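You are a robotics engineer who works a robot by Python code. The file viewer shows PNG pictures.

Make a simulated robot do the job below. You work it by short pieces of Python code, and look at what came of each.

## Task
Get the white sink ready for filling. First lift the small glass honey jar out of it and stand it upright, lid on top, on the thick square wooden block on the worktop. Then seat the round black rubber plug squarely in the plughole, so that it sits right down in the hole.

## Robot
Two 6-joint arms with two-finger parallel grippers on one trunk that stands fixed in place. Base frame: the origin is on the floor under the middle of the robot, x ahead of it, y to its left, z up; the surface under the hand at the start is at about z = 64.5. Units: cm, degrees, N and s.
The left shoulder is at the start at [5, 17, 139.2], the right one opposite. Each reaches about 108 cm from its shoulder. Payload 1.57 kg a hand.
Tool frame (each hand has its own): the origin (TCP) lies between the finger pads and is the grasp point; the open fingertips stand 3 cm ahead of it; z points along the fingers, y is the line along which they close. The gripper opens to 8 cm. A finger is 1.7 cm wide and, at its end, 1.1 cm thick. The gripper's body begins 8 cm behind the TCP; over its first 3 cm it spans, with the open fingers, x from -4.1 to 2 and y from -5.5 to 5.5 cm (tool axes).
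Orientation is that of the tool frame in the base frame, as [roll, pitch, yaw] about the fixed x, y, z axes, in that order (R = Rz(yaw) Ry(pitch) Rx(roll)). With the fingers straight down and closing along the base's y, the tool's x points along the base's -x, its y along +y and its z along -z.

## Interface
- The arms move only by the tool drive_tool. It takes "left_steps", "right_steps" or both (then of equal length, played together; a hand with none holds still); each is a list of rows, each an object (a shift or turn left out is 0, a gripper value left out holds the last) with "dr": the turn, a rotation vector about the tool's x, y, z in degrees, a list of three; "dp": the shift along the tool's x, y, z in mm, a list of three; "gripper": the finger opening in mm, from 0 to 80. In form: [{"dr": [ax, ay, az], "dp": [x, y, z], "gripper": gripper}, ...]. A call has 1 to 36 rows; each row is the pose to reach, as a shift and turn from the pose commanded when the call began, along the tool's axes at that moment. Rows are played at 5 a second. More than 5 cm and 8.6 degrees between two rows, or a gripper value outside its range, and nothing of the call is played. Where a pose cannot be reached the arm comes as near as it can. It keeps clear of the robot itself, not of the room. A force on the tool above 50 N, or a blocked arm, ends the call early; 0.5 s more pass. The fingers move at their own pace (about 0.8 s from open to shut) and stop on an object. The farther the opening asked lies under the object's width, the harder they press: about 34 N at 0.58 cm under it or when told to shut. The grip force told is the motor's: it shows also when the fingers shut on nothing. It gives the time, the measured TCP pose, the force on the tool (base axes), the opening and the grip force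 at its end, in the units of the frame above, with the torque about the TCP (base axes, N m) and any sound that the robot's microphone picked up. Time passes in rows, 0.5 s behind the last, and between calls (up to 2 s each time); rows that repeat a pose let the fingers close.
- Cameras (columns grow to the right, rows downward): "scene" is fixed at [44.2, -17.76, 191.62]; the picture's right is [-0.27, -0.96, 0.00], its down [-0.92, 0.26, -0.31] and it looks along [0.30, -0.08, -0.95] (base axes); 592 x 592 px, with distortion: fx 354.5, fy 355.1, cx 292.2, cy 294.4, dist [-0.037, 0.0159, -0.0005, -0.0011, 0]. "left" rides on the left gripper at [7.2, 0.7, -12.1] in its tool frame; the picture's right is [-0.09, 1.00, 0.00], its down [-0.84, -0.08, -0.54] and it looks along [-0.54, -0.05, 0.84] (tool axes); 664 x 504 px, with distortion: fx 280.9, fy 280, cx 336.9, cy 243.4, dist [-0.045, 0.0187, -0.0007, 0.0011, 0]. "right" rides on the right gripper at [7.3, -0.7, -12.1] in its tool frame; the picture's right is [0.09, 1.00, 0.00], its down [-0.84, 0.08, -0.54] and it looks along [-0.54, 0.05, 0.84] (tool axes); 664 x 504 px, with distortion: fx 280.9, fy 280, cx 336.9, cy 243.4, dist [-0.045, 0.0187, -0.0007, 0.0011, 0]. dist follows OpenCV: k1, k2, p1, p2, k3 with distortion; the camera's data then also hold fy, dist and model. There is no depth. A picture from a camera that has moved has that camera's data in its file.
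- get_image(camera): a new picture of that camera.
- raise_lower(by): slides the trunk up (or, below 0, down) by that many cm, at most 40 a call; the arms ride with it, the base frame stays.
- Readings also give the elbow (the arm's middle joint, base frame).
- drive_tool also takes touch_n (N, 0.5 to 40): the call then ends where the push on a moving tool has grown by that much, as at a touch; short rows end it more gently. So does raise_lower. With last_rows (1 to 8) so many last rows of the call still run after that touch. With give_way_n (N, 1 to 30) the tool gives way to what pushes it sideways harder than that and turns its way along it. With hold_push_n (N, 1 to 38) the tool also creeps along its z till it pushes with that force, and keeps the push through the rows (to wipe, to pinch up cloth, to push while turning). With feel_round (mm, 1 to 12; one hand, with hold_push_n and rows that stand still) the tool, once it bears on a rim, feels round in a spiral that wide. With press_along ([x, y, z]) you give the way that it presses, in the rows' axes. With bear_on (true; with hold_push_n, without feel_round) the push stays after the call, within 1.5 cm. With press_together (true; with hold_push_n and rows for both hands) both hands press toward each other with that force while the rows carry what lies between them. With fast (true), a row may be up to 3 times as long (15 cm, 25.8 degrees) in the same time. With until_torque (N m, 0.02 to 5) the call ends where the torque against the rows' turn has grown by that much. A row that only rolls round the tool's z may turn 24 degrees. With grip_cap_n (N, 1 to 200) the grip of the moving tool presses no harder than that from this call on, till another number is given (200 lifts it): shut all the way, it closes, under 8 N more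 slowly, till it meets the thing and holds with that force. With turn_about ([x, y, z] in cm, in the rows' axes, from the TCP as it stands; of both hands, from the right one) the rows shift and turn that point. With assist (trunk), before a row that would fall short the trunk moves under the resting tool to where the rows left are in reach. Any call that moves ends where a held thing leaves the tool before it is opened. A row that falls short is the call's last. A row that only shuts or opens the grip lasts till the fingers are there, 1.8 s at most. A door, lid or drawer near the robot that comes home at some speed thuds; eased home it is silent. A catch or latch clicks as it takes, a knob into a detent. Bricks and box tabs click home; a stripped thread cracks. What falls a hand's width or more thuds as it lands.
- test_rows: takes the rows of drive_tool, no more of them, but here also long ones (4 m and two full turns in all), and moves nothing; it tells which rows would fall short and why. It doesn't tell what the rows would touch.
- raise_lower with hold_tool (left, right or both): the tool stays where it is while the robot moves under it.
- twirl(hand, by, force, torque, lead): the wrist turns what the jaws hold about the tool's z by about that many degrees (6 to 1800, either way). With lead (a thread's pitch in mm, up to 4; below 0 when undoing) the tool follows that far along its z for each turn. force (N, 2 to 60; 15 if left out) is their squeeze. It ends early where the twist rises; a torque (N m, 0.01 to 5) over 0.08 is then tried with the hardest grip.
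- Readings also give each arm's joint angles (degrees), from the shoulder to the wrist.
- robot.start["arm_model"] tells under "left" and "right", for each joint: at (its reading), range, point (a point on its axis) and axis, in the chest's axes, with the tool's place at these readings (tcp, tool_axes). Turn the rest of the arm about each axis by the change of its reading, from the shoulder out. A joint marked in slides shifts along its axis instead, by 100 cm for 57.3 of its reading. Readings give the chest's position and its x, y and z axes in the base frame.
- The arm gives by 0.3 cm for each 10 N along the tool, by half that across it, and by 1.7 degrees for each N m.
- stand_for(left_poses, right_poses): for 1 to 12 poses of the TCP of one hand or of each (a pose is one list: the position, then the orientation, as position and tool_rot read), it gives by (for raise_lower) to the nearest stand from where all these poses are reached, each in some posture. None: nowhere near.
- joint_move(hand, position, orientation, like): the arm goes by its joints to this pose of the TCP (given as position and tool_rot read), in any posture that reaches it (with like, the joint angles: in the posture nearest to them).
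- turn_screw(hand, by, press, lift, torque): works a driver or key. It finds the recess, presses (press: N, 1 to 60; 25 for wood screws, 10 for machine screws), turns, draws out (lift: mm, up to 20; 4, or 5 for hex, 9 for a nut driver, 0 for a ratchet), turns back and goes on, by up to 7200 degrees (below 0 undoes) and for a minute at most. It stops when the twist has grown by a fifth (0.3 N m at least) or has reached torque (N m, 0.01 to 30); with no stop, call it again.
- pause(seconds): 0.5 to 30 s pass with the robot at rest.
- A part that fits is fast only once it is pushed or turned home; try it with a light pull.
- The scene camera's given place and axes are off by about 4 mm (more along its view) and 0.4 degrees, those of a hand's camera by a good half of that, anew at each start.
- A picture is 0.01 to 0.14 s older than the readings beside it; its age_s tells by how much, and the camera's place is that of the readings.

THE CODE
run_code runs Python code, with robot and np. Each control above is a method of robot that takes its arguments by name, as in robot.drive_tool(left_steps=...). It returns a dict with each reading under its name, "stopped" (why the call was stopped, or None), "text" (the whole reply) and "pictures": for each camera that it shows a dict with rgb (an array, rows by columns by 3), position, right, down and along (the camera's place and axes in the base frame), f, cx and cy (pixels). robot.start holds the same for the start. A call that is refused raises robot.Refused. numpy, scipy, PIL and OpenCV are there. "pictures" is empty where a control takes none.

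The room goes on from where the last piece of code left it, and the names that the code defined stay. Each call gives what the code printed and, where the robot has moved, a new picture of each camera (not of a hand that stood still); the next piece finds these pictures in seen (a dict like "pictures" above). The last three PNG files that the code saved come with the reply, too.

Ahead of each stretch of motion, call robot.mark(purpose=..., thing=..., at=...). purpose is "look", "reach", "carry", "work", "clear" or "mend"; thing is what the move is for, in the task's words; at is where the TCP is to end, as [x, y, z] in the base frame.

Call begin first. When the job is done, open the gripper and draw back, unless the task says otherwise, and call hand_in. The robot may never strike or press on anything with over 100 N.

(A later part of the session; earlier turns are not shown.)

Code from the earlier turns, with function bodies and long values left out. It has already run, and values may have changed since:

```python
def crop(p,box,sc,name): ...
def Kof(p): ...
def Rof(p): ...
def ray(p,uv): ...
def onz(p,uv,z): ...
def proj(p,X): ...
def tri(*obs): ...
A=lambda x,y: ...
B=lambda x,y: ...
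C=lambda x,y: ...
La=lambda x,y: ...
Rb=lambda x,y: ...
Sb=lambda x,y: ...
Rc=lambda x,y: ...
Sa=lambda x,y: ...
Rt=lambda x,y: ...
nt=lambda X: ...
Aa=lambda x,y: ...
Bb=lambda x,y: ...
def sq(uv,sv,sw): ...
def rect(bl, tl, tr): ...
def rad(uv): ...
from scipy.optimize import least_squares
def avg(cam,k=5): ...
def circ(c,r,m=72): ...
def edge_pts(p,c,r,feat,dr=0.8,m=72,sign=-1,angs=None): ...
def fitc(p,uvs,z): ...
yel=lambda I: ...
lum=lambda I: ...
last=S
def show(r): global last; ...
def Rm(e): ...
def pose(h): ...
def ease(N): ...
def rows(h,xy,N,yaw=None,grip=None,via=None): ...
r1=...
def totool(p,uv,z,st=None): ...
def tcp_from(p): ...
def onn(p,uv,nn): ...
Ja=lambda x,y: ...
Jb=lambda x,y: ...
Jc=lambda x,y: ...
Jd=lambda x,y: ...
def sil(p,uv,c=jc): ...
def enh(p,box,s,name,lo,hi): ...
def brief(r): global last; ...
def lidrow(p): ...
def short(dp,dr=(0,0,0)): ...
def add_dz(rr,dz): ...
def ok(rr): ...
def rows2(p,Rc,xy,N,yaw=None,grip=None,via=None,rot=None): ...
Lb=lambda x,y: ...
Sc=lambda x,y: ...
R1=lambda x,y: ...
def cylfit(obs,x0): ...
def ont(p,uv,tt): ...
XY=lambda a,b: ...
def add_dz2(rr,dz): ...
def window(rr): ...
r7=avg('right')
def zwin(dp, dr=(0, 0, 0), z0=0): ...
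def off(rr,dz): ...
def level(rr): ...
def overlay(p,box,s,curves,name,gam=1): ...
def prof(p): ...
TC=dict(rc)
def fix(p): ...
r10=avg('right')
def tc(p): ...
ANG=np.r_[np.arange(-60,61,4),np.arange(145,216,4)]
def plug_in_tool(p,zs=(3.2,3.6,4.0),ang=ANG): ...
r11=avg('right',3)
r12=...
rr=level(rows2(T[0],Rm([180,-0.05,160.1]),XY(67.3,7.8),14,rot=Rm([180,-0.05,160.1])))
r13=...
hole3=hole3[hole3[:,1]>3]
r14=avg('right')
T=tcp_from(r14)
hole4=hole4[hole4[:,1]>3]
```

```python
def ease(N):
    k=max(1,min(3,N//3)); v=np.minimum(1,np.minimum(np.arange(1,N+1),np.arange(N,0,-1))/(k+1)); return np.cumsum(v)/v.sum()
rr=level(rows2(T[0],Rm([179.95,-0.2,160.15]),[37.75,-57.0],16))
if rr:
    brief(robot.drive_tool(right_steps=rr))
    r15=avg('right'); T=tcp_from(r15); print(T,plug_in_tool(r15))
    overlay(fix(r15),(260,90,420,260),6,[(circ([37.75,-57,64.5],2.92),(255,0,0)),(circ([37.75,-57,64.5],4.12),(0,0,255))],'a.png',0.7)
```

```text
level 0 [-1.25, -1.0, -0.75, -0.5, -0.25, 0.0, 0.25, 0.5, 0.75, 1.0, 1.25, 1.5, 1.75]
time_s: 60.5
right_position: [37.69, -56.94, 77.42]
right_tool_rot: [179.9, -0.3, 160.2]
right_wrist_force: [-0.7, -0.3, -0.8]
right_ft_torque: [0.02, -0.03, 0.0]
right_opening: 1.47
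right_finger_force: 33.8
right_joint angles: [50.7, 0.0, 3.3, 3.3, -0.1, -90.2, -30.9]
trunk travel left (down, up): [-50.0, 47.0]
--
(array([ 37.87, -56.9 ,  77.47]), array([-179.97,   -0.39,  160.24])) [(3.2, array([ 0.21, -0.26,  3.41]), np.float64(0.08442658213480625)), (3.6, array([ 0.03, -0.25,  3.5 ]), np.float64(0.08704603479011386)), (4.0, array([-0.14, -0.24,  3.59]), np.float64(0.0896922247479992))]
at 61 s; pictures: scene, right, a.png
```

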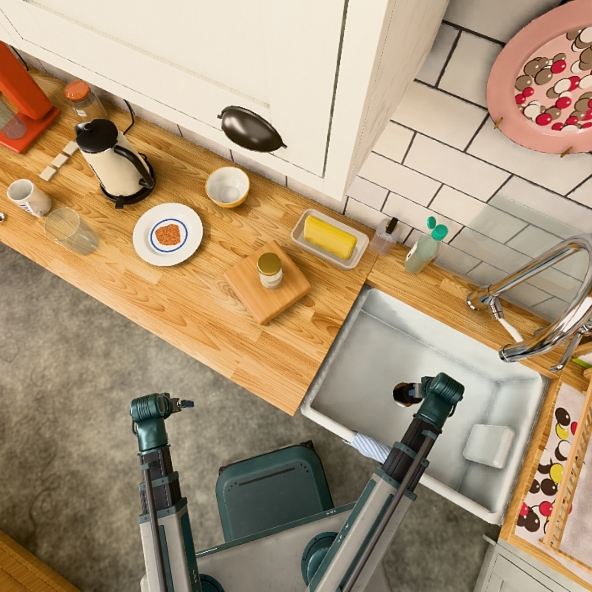

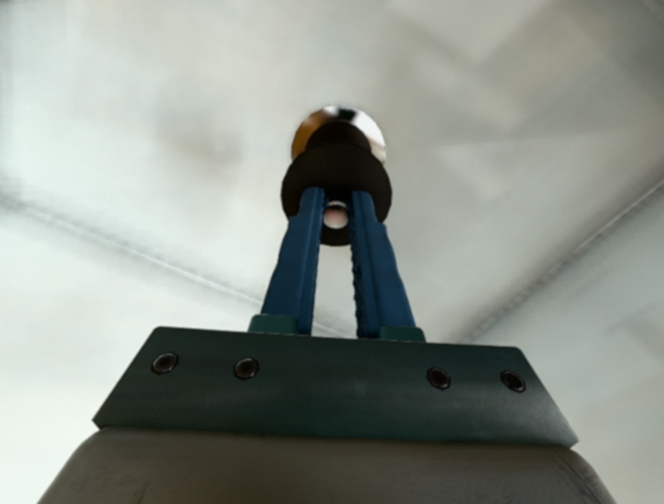

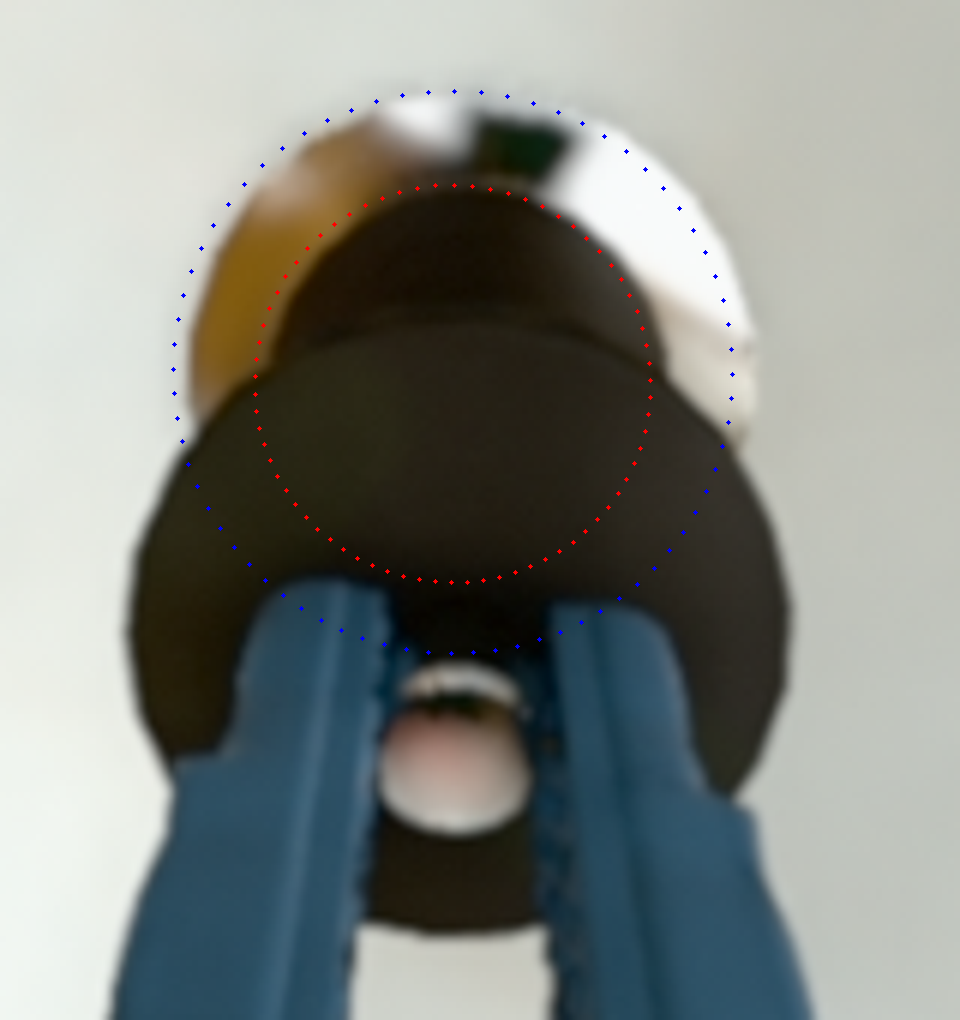

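```python
def hole_fit(p,zs=(64,64.5,65),angs=np.arange(90,231,4)):
    q=fix(p); T=tcp_from(p); c=T[0]+Rm(T[1]).apply([0,0,5.0])
    e=edge_pts(q,[c[0],c[1],64.5],2.93,lambda I:np.sqrt(I[...,0]),dr=0.5,sign=1,angs=angs)
    for z in zs:
        f=fitc(q,e,z); print(z,f,'hole minus plug',f[0][:2]-c[:2])
hole_fit(r15)
brief(robot.raise_lower(by=-5.6))
r16=avg('right'); T=tcp_from(r16); print(T)
c=T[0]+Rm(T[1]).apply([0,0,5.0])
overlay(fix(r16),(255,100,420,260),6,[(circ([c[0],c[1],64.5],2.92),(255,0,0)),(circ([c[0],c[1],64.5],4.12),(0,0,255))],'a.png',0.7)
s5=avg('scene',3); crop(s5,(320,360,470,510),6,'b.png')
```

```text
64 (array([ 38.02, -56.83,   3.  ]), np.float64(0.009560474671296726)) hole minus plug [0.19 0.06]
64.5 (array([ 37.89, -56.79,   2.94]), np.float64(0.00934307326328998)) hole minus plug [0.05 0.09]
65 (array([ 37.76, -56.76,   2.88]), np.float64(0.009125450016150172)) hole minus plug [-0.08  0.13]
time_s: 61.8
right_position: [37.53, -56.85, 71.7]
right_tool_rot: [179.9, -0.3, 160.2]
right_wrist_force: [0.2, 0.0, 0.6]
right_ft_torque: [0.01, -0.01, 0.03]
right_opening: 1.47
right_finger_force: 34.3
right_joint angles: [50.7, 0.0, 3.3, 3.3, -0.2, -90.2, -30.9]
trunk travel left (down, up): [-44.4, 52.6]
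--
(array([ 37.72, -56.98,  71.99]), array([-179.94,   -0.34,  160.18]))
at 62 s; pictures: scene, right, left, a.png, b.png
```

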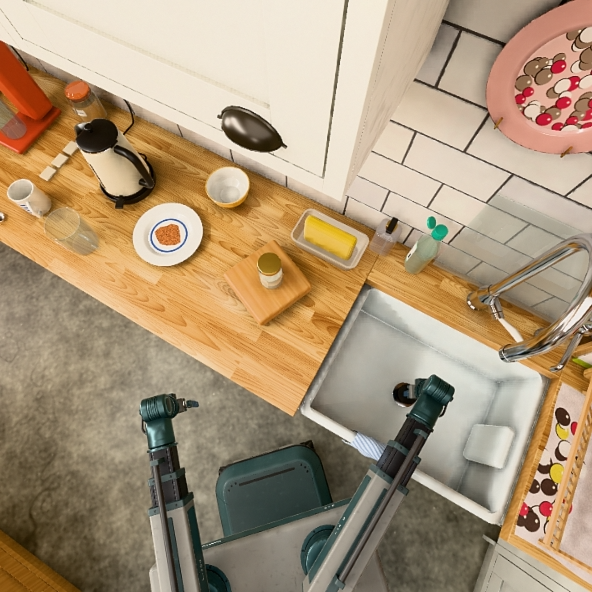

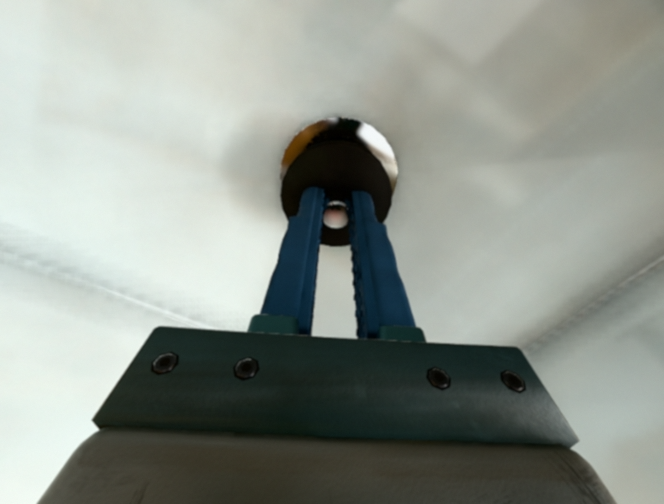

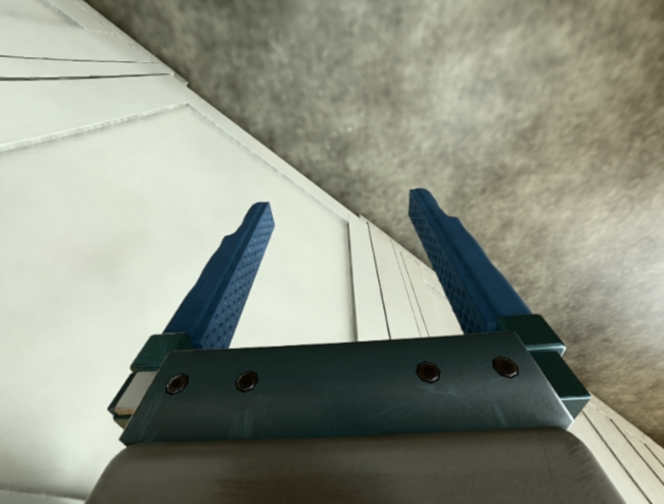

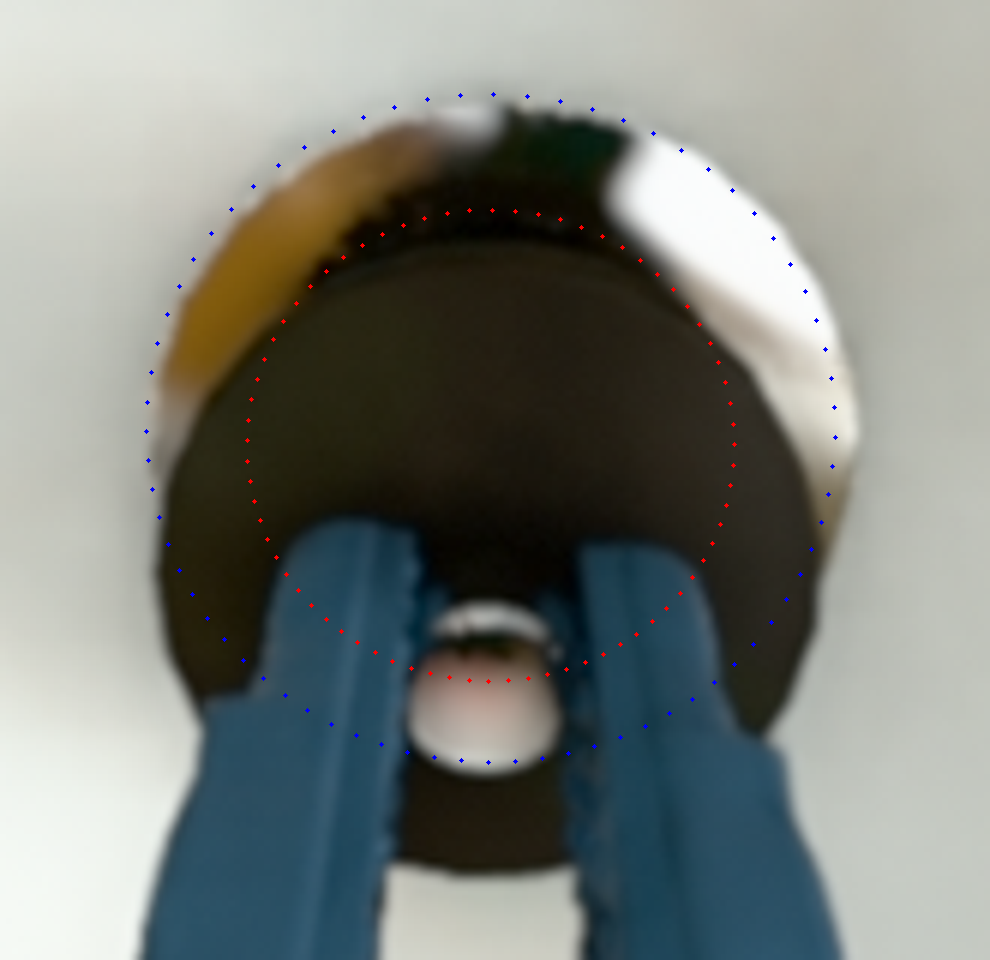

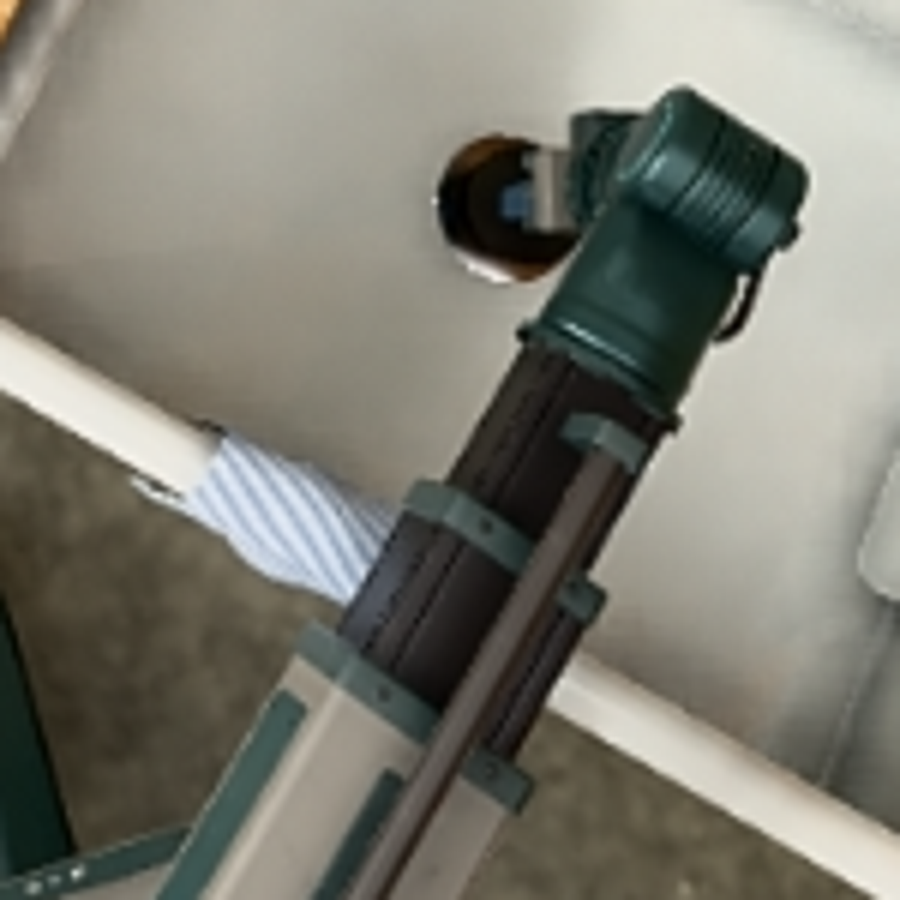

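```python
robot.mark(purpose='work',thing='round black rubber plug',at=[37.9,-56.8,68.8])
rr=level([{'dp':[-1.0,2.2,0],'dr':[0,0,0]}])
brief(robot.drive_tool(right_steps=rr))
r17=avg('right'); T=tcp_from(r17); print(T)
c=T[0]+Rm(T[1]).apply([0,0,5.0])
overlay(fix(r17),(255,100,420,260),6,[(circ([c[0],c[1],64.5],4.12),(0,0,255))],'a.png',0.7)
brief(robot.raise_lower(by=-3.6,touch_n=8))
r18=avg('right'); T=tcp_from(r18); print(T)
c=T[0]+Rm(T[1]).apply([0,0,5.0])
overlay(fix(r18),(255,110,420,270),6,[(circ([c[0],c[1],64.5],4.12),(0,0,255))],'b.png',0.7)
s5=avg('scene',3); crop(s5,(320,360,470,510),6,'c.png')
```

```text
level 0 [-2.25, -2.0, -1.75, -1.5, -1.25, -1.0, -0.75, -0.5, -0.25, 0.0, 0.25, 0.5, 0.75, 1.0, 1.25, 1.5, 1.75, 2.0, 2.25, 2.5, 2.75]
time_s: 62.3
right_position: [37.82, -56.82, 71.75]
right_tool_rot: [179.9, -0.3, 160.2]
right_wrist_force: [-1.1, 0.7, -0.4]
right_ft_torque: [0.01, -0.01, 0.01]
right_opening: 1.47
right_finger_force: 33.9
right_joint angles: [50.4, 0.0, 3.3, 3.3, -0.2, -90.2, -30.6]
trunk travel left (down, up): [-44.4, 52.6]
--
(array([ 37.81, -56.81,  71.85]), array([179.99,  -0.38, 160.18]))
time_s: 64.9
right_position: [37.85, -56.69, 68.75]
right_tool_rot: [-180.0, -0.2, 160.2]
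right_wrist_force: [0.7, -0.5, 9.5]
right_ft_torque: [0.03, 0.02, -0.02]
right_opening: 1.47
right_finger_force: 33.5
right_joint angles: [50.4, 0.0, 3.3, 3.3, -0.2, -90.1, -30.6]
trunk travel left (down, up): [-41.5, 55.5]
stopped: the force on the tool changed by as much as was asked; the commanded pose is now the measured one
--
(array([ 37.89, -56.72,  68.94]), array([-179.92,   -0.33,  160.07]))
at 66 s; pictures: scene, right, left, a.png, b.png, c.png
```

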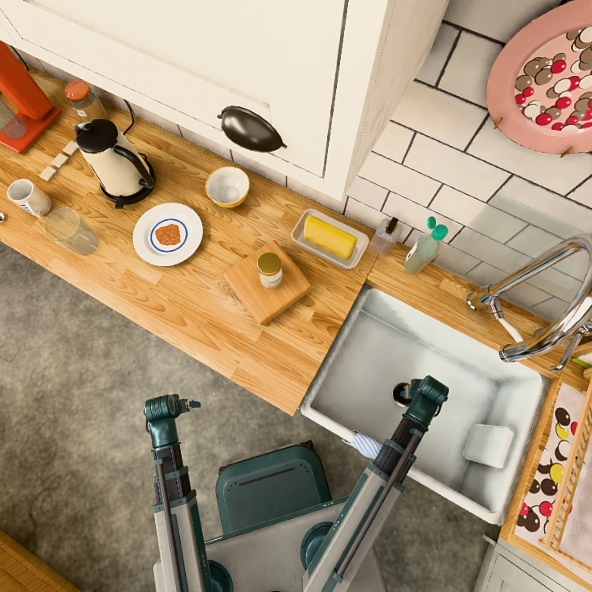

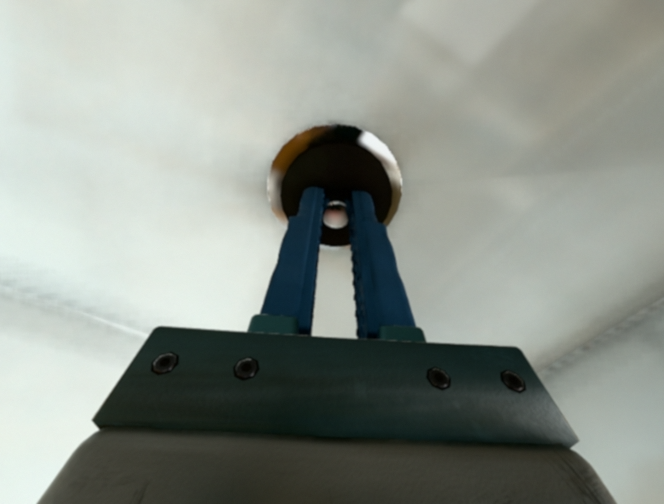

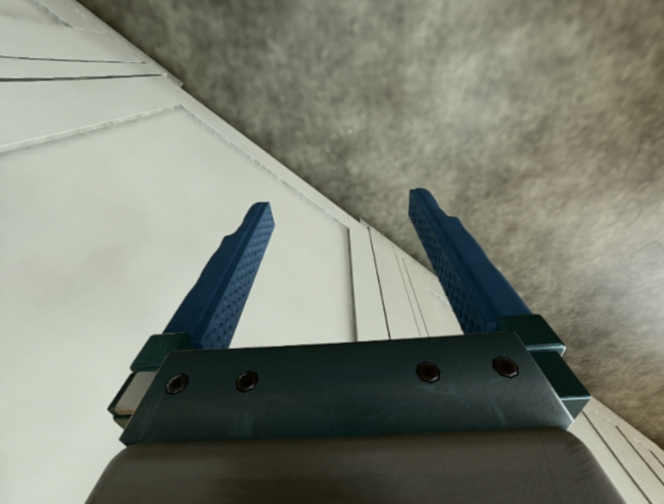

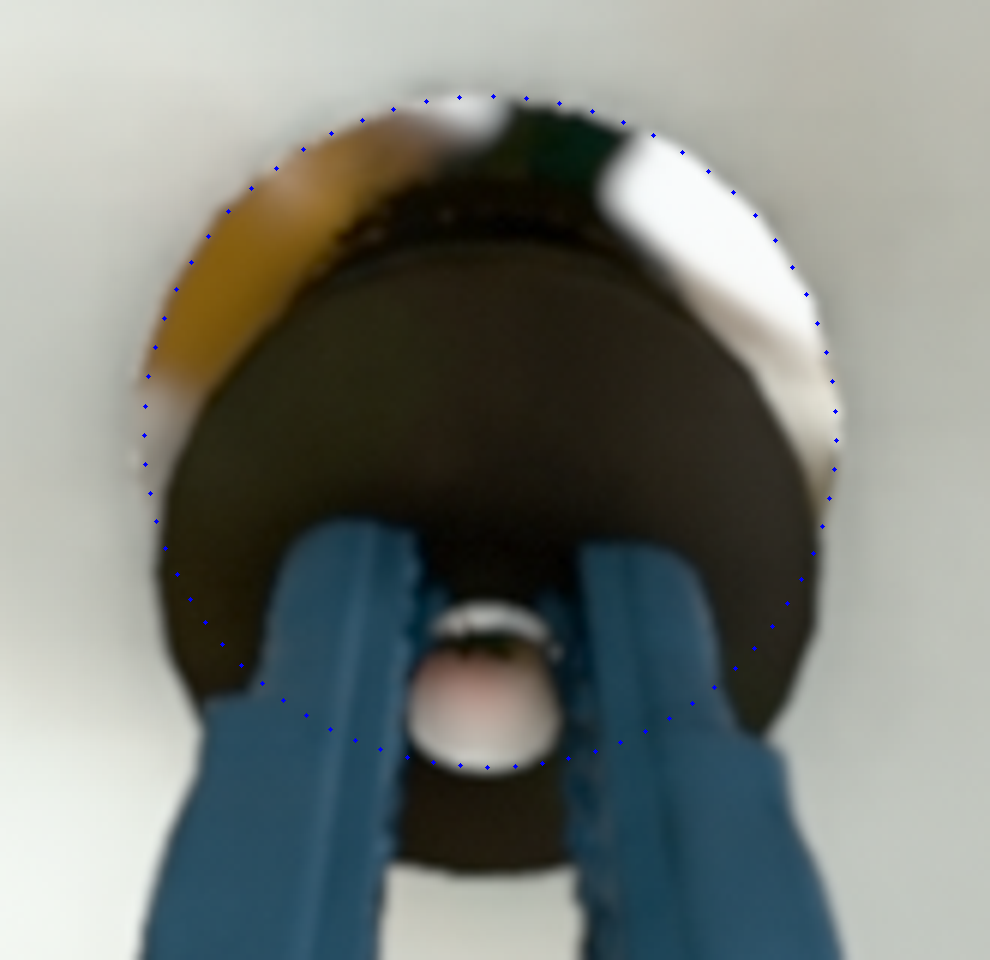

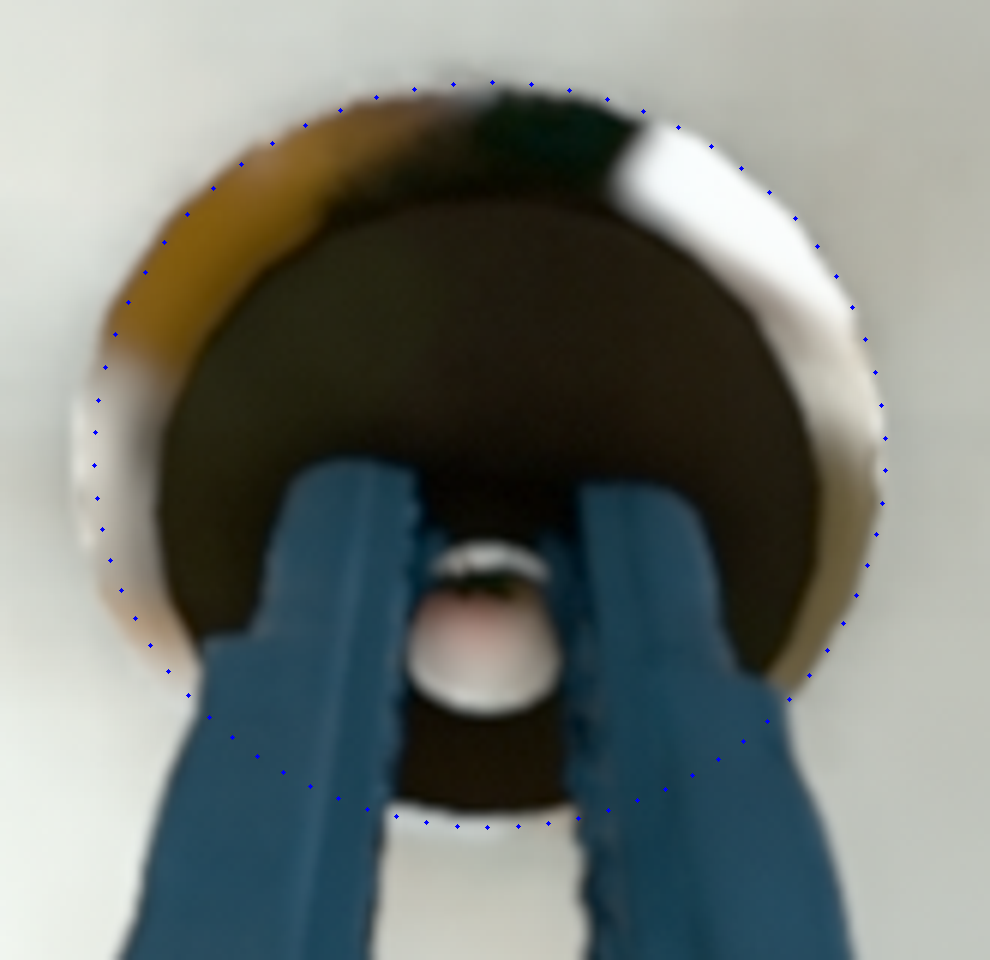

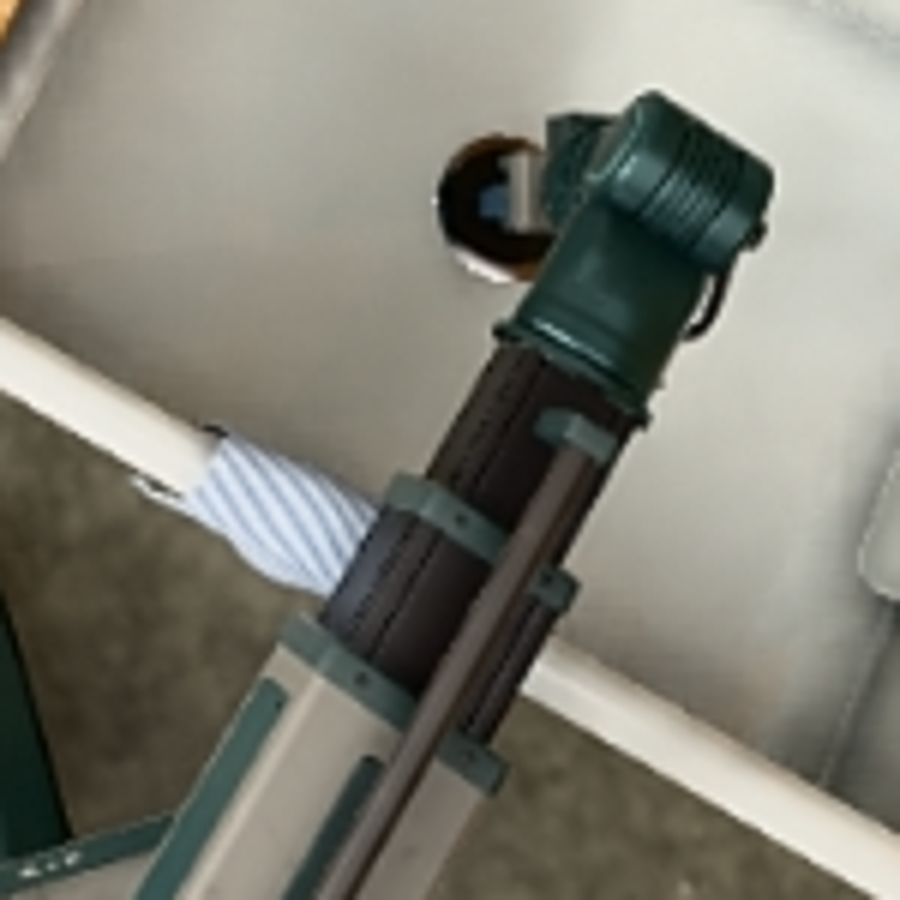

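```python
brief(robot.raise_lower(by=-0.55,touch_n=16))
r19=avg('right'); T=tcp_from(r19); print(T)
c=T[0]+Rm(T[1]).apply([0,0,5.0])
overlay(fix(r19),(255,110,420,270),6,[(circ([c[0],c[1],64.5],4.12),(0,0,255))],'b.png',0.7)
```

```text
time_s: 66.5
right_position: [37.79, -56.68, 68.78]
right_tool_rot: [-179.9, -0.1, 160.2]
right_wrist_force: [-0.4, -0.2, 9.5]
right_ft_torque: [-0.04, -0.05, 0.0]
right_opening: 1.48
right_finger_force: 34.0
right_joint angles: [50.4, 0.0, 3.3, 3.3, -0.2, -90.0, -30.6]
trunk travel left (down, up): [-41.4, 55.6]
stopped: the force on the tool changed by as much as was asked; the commanded pose is now the measured one
--
(array([ 37.7 , -56.77,  68.85]), array([-179.96,   -0.24,  160.2 ]))
at 67 s; pictures: scene, b.png
```

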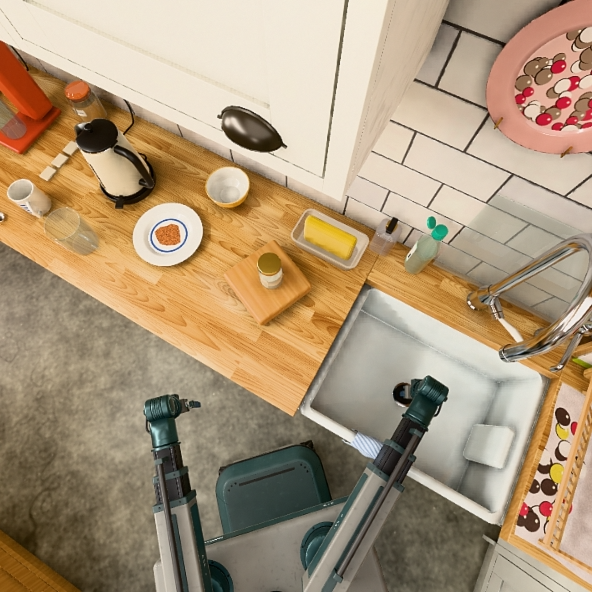

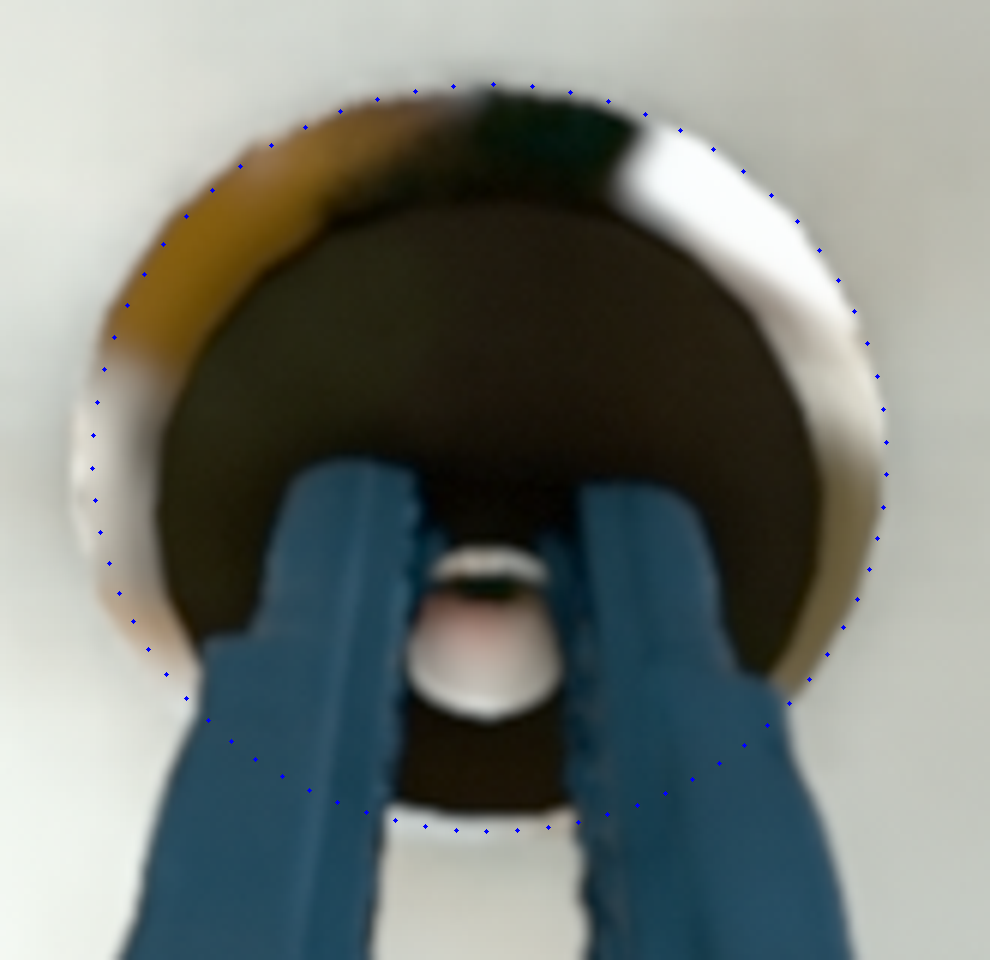

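```python
q=fix(r7)
for zt in (91.4,91.6,91.8):
    ef=edge_pts(q,[61.95,-71.75,zt],3.35,lum,dr=0.9,sign=1,angs=np.arange(-150,-20,4)); ef=ef[ef[:,0]>16]
    en=edge_pts(q,[61.95,-71.75,zt],3.35,lum,dr=0.9,sign=1,angs=np.arange(20,150,4))
    def f(x):
        a=np.array([onz(q,e,zt) for e in ef])[:,:2]; b=np.array([onz(q,e,zt-x[2]) for e in en])[:,:2]
        return np.r_[np.linalg.norm(a-x[:2],axis=1),np.linalg.norm(b-x[:2],axis=1)]-x[3]
    print(zt,least_squares(f,[61.9,-71.7,0.3,3.3]).x)
# ring level from its apparent size at several heights
def ring(p,c,angs):
    q=fix(p); e=edge_pts(q,[c[0],c[1],64.5],4.15,lambda I:I[...,2],dr=0.35,sign=0,angs=angs); return q,e
for nm,p,c,a in (('r1',r1,[37.69,-56.91],np.r_[-130:50:4]),('r13',r13,[37.71,-56.98],np.r_[-120:80:4]),('r15',r15,[37.89,-56.79],np.r_[70:250:4]),('r17',r17,[37.78,-56.83],np.r_[70:250:4]),('r19',r19,[37.68,-56.87],np.r_[40:280:4])):
    q,e=ring(p,c,a); print(nm,[round(float(fitc(q,e,z)[0][2]),2) for z in (64,64.5,65)])
print(plug_in_tool(r19,ang=np.r_[-100:-35:4,35:100:4,170:191:4]),plug_in_tool(r14,ang=np.r_[-100:-35:4,35:100:4,170:191:4]))
overlay(fix(r7),(0,100,80,190),11,[(circ([61.98,-71.75,91.65],3.33),(255,0,0)),(circ([61.98,-71.75,90],2.7),(0,128,255))],'a.png',0.5)
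```

```text
91.4 [ 62.18 -71.68  -0.6    3.6 ]
91.6 [ 61.97 -72.43   0.67   3.35]
91.8 [ 61.99 -72.2    0.66   3.33]
r1 [4.15, 4.12, 4.09]
r13 [4.24, 4.19, 4.15]
r15 [4.28, 4.2, 4.12]
r17 [4.31, 4.2, 4.1]
r19 [4.32, 4.19, 4.07]
[(3.2, array([ 0.11, -0.02,  3.29]), np.float64(0.02161318989023009)), (3.6, array([-0.07, -0.  ,  3.38]), np.float64(0.02221983322239751)), (4.0, array([-0.25,  0.01,  3.46]), np.float64(0.022856083282556172))] [(3.2, array([ 0.11, -0.02,  3.27]), np.float64(0.0187617430985616)), (3.6, array([-0.07, -0.01,  3.36]), np.float64(0.01918263639630835)), (4.0, array([-0.24,  0.01,  3.44]), np.float64(0.01959935286638803))]
at 67 s; pictures: a.png
```

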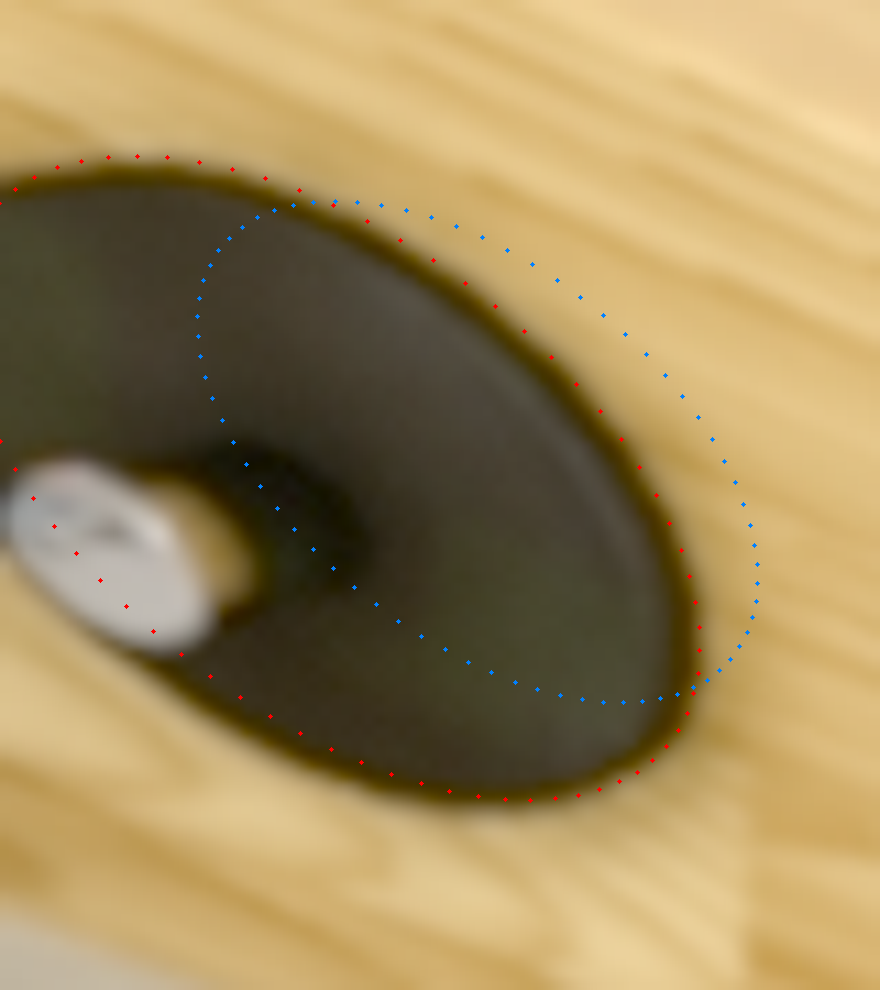

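```python
robot.mark(purpose='clear',thing='round black rubber plug',at=[37.8,-56.8,91])
brief(robot.drive_tool(right_steps=[{'gripper':80}]))
r20=avg('right'); print(tcp_from(r20))
if last['right_opening']>4:
    brief(robot.raise_lower(by=22))
r21=avg('right'); print(tcp_from(r21))
g=dict(r20); g['rgb']=255*(r20['rgb']/255)**0.7; crop(g,(255,110,420,270),6,'a.png')
g=dict(r21); g['rgb']=255*(r21['rgb']/255)**0.7; crop(g,(290,80,390,180),9,'b.png')
s6=avg('scene'); crop(s6,(200,200,560,530),3,'c.png')
for p in (r20,r21):
    q=fix(p)
    e=edge_pts(q,[37.8,-56.8,65.2],3.35,lambda I:np.sqrt(I[...,0]),dr=0.45,sign=1); k=edge_pts(q,[37.8,-56.8,67.55],0.82,lum,dr=0.4,sign=-1)
    _,rg=ring(p,[37.75,-56.85],np.r_[0:360:4])
    print('flange',fitc(q,e,65.2)[0],'knob',fitc(q,k,67.55)[0],'ring',fitc(q,rg,64.6)[0])
```

```text
time_s: 69.0
right_position: [38.0, -56.81, 68.69]
right_tool_rot: [-180.0, -0.2, 160.2]
right_wrist_force: [-0.1, -0.7, 0.1]
right_mean force: [-0.31, 0.08, 1.31]
right_ft_torque: [-0.02, 0.0, 0.02]
right_opening: 7.95
right_finger_force: 0.0
right_joint angles: [50.4, 0.0, 3.3, 3.3, -0.1, -90.1, -30.6]
trunk travel left (down, up): [-41.4, 55.6]
--
(array([ 38.  , -56.82,  68.88]), array([179.95,  -0.36, 160.13]))
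time_s: 71.9
right_position: [37.83, -56.93, 90.75]
right_tool_rot: [-180.0, -0.2, 160.2]
right_wrist_force: [0.0, -0.6, -1.1]
right_ft_torque: [0.01, -0.04, 0.04]
right_opening: 7.95
right_finger_force: 0.1
right_joint angles: [50.5, 0.0, 3.3, 3.3, -0.1, -90.1, -30.6]
trunk travel left (down, up): [-63.4, 33.6]
--
(array([ 37.97, -56.9 ,  90.93]), array([-179.98,   -0.31,  160.22]))
flange [ 37.77 -56.73   3.64] knob [ 37.95 -56.84   0.81] ring [ 37.79 -56.85   4.05]
flange [ 37.92 -56.9    3.32] knob [ 37.9  -56.86   0.88] ring [ 37.79 -56.93   4.15]
at 72 s; pictures: scene, right, left, a.png, b.png, c.png
```

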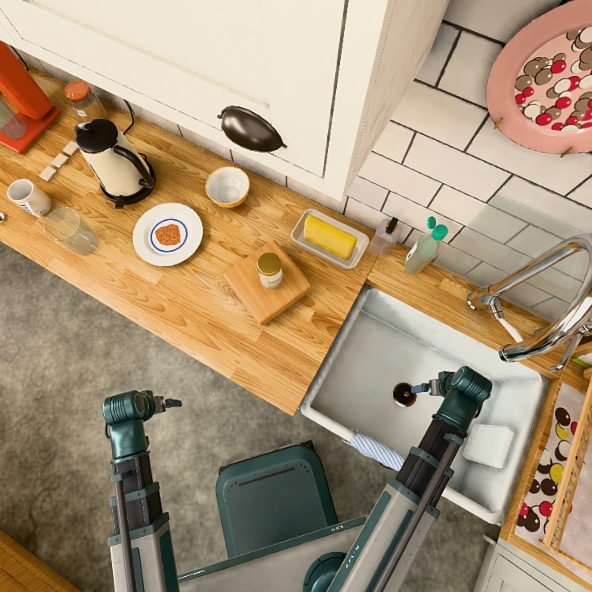

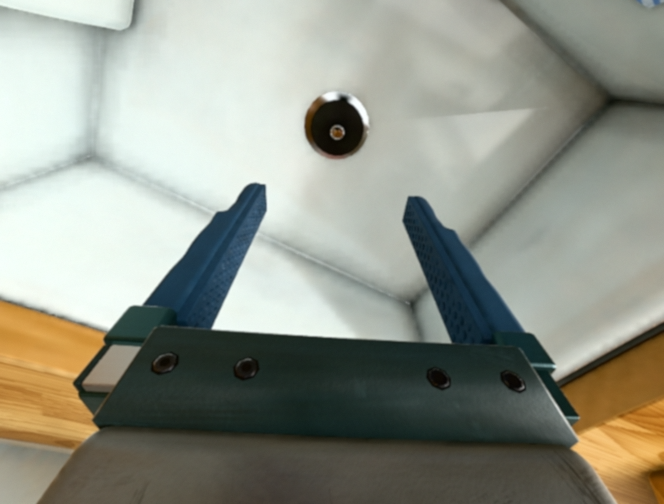

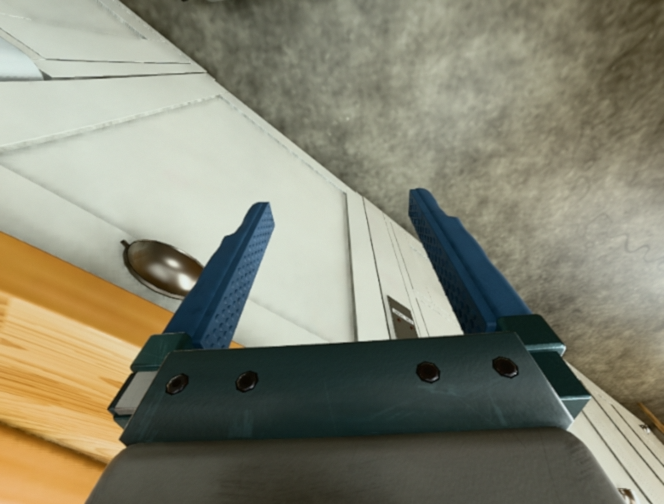

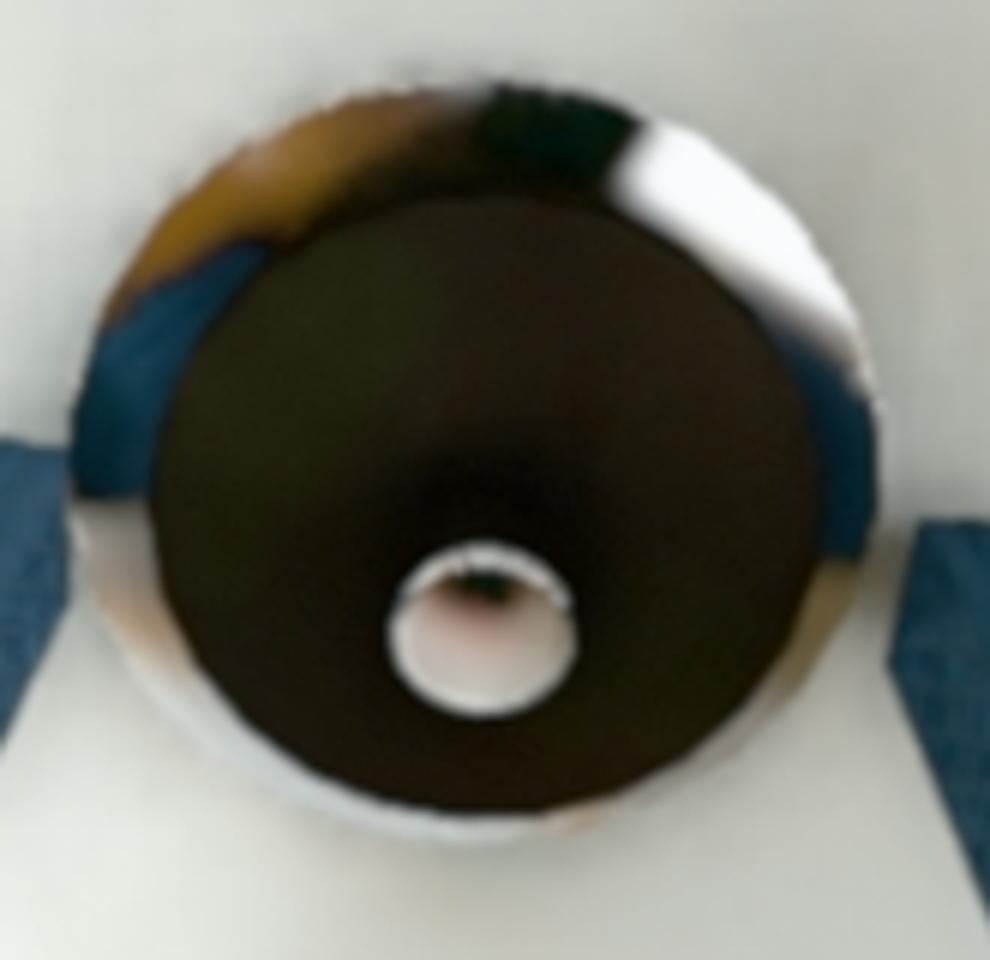

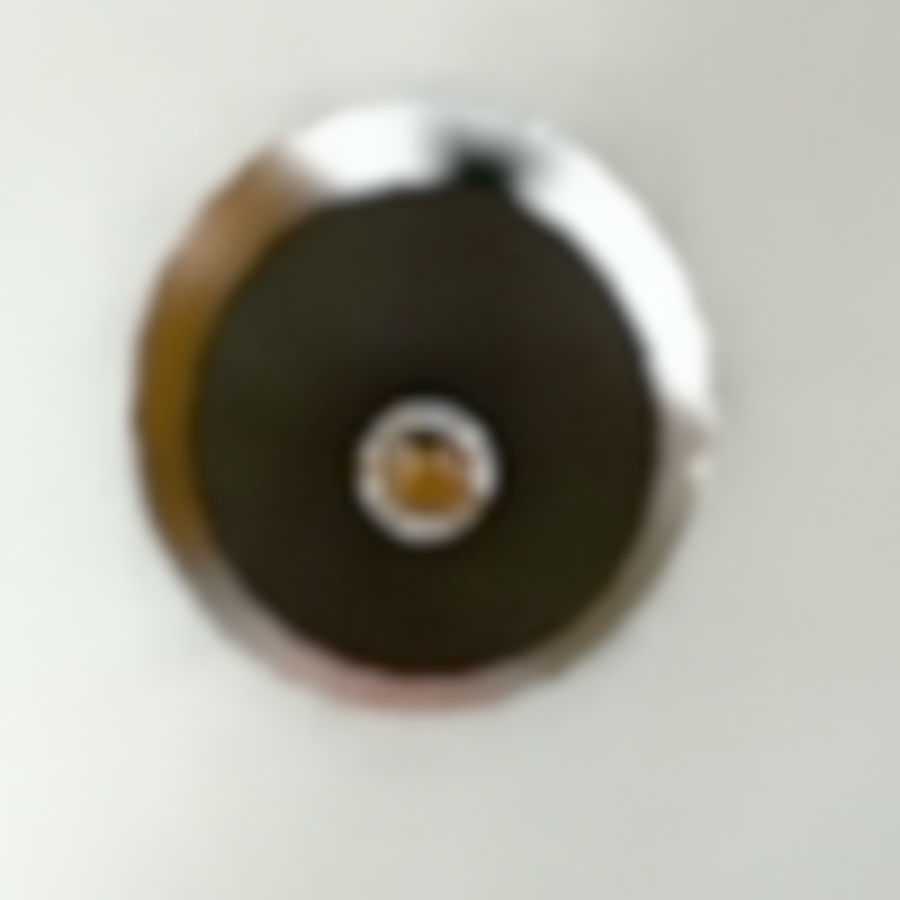

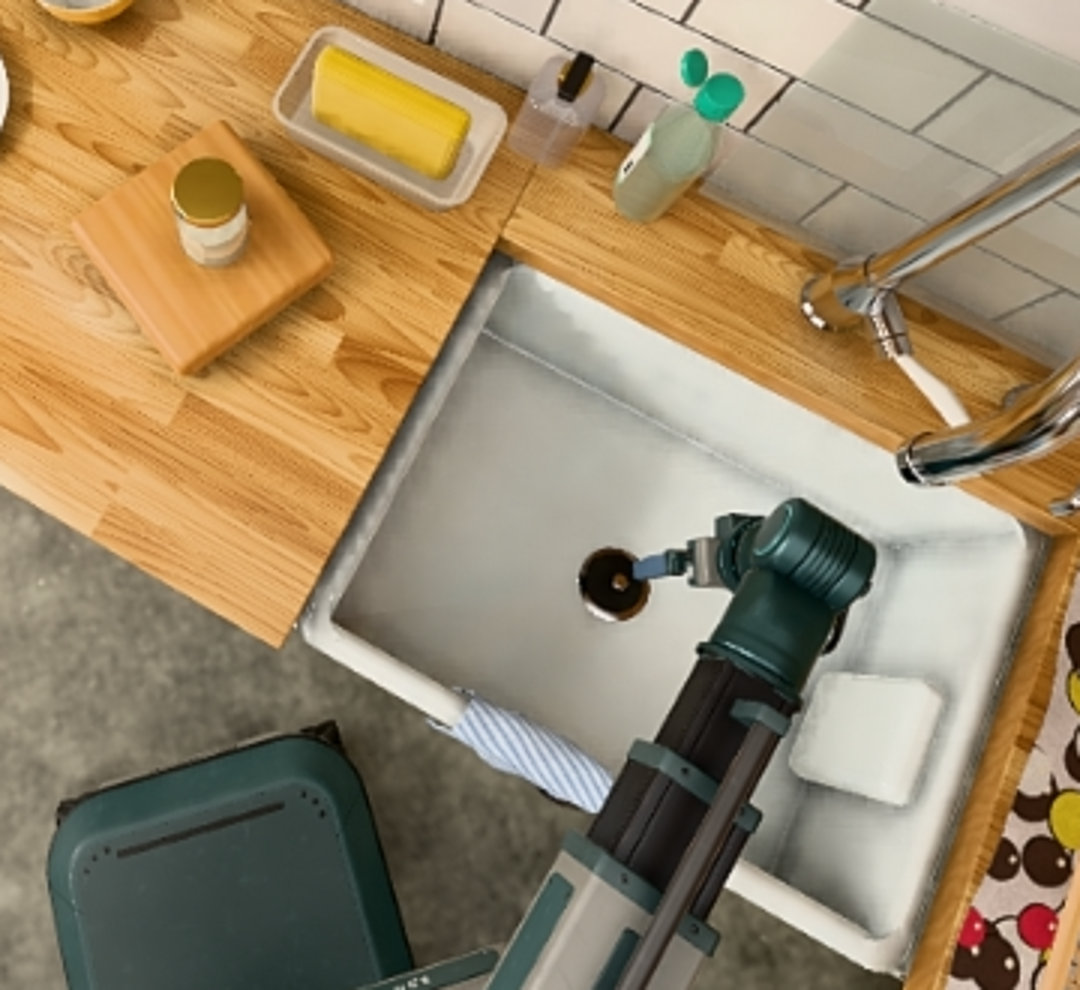

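Request:
hand_in()

```text
Handed in.
```

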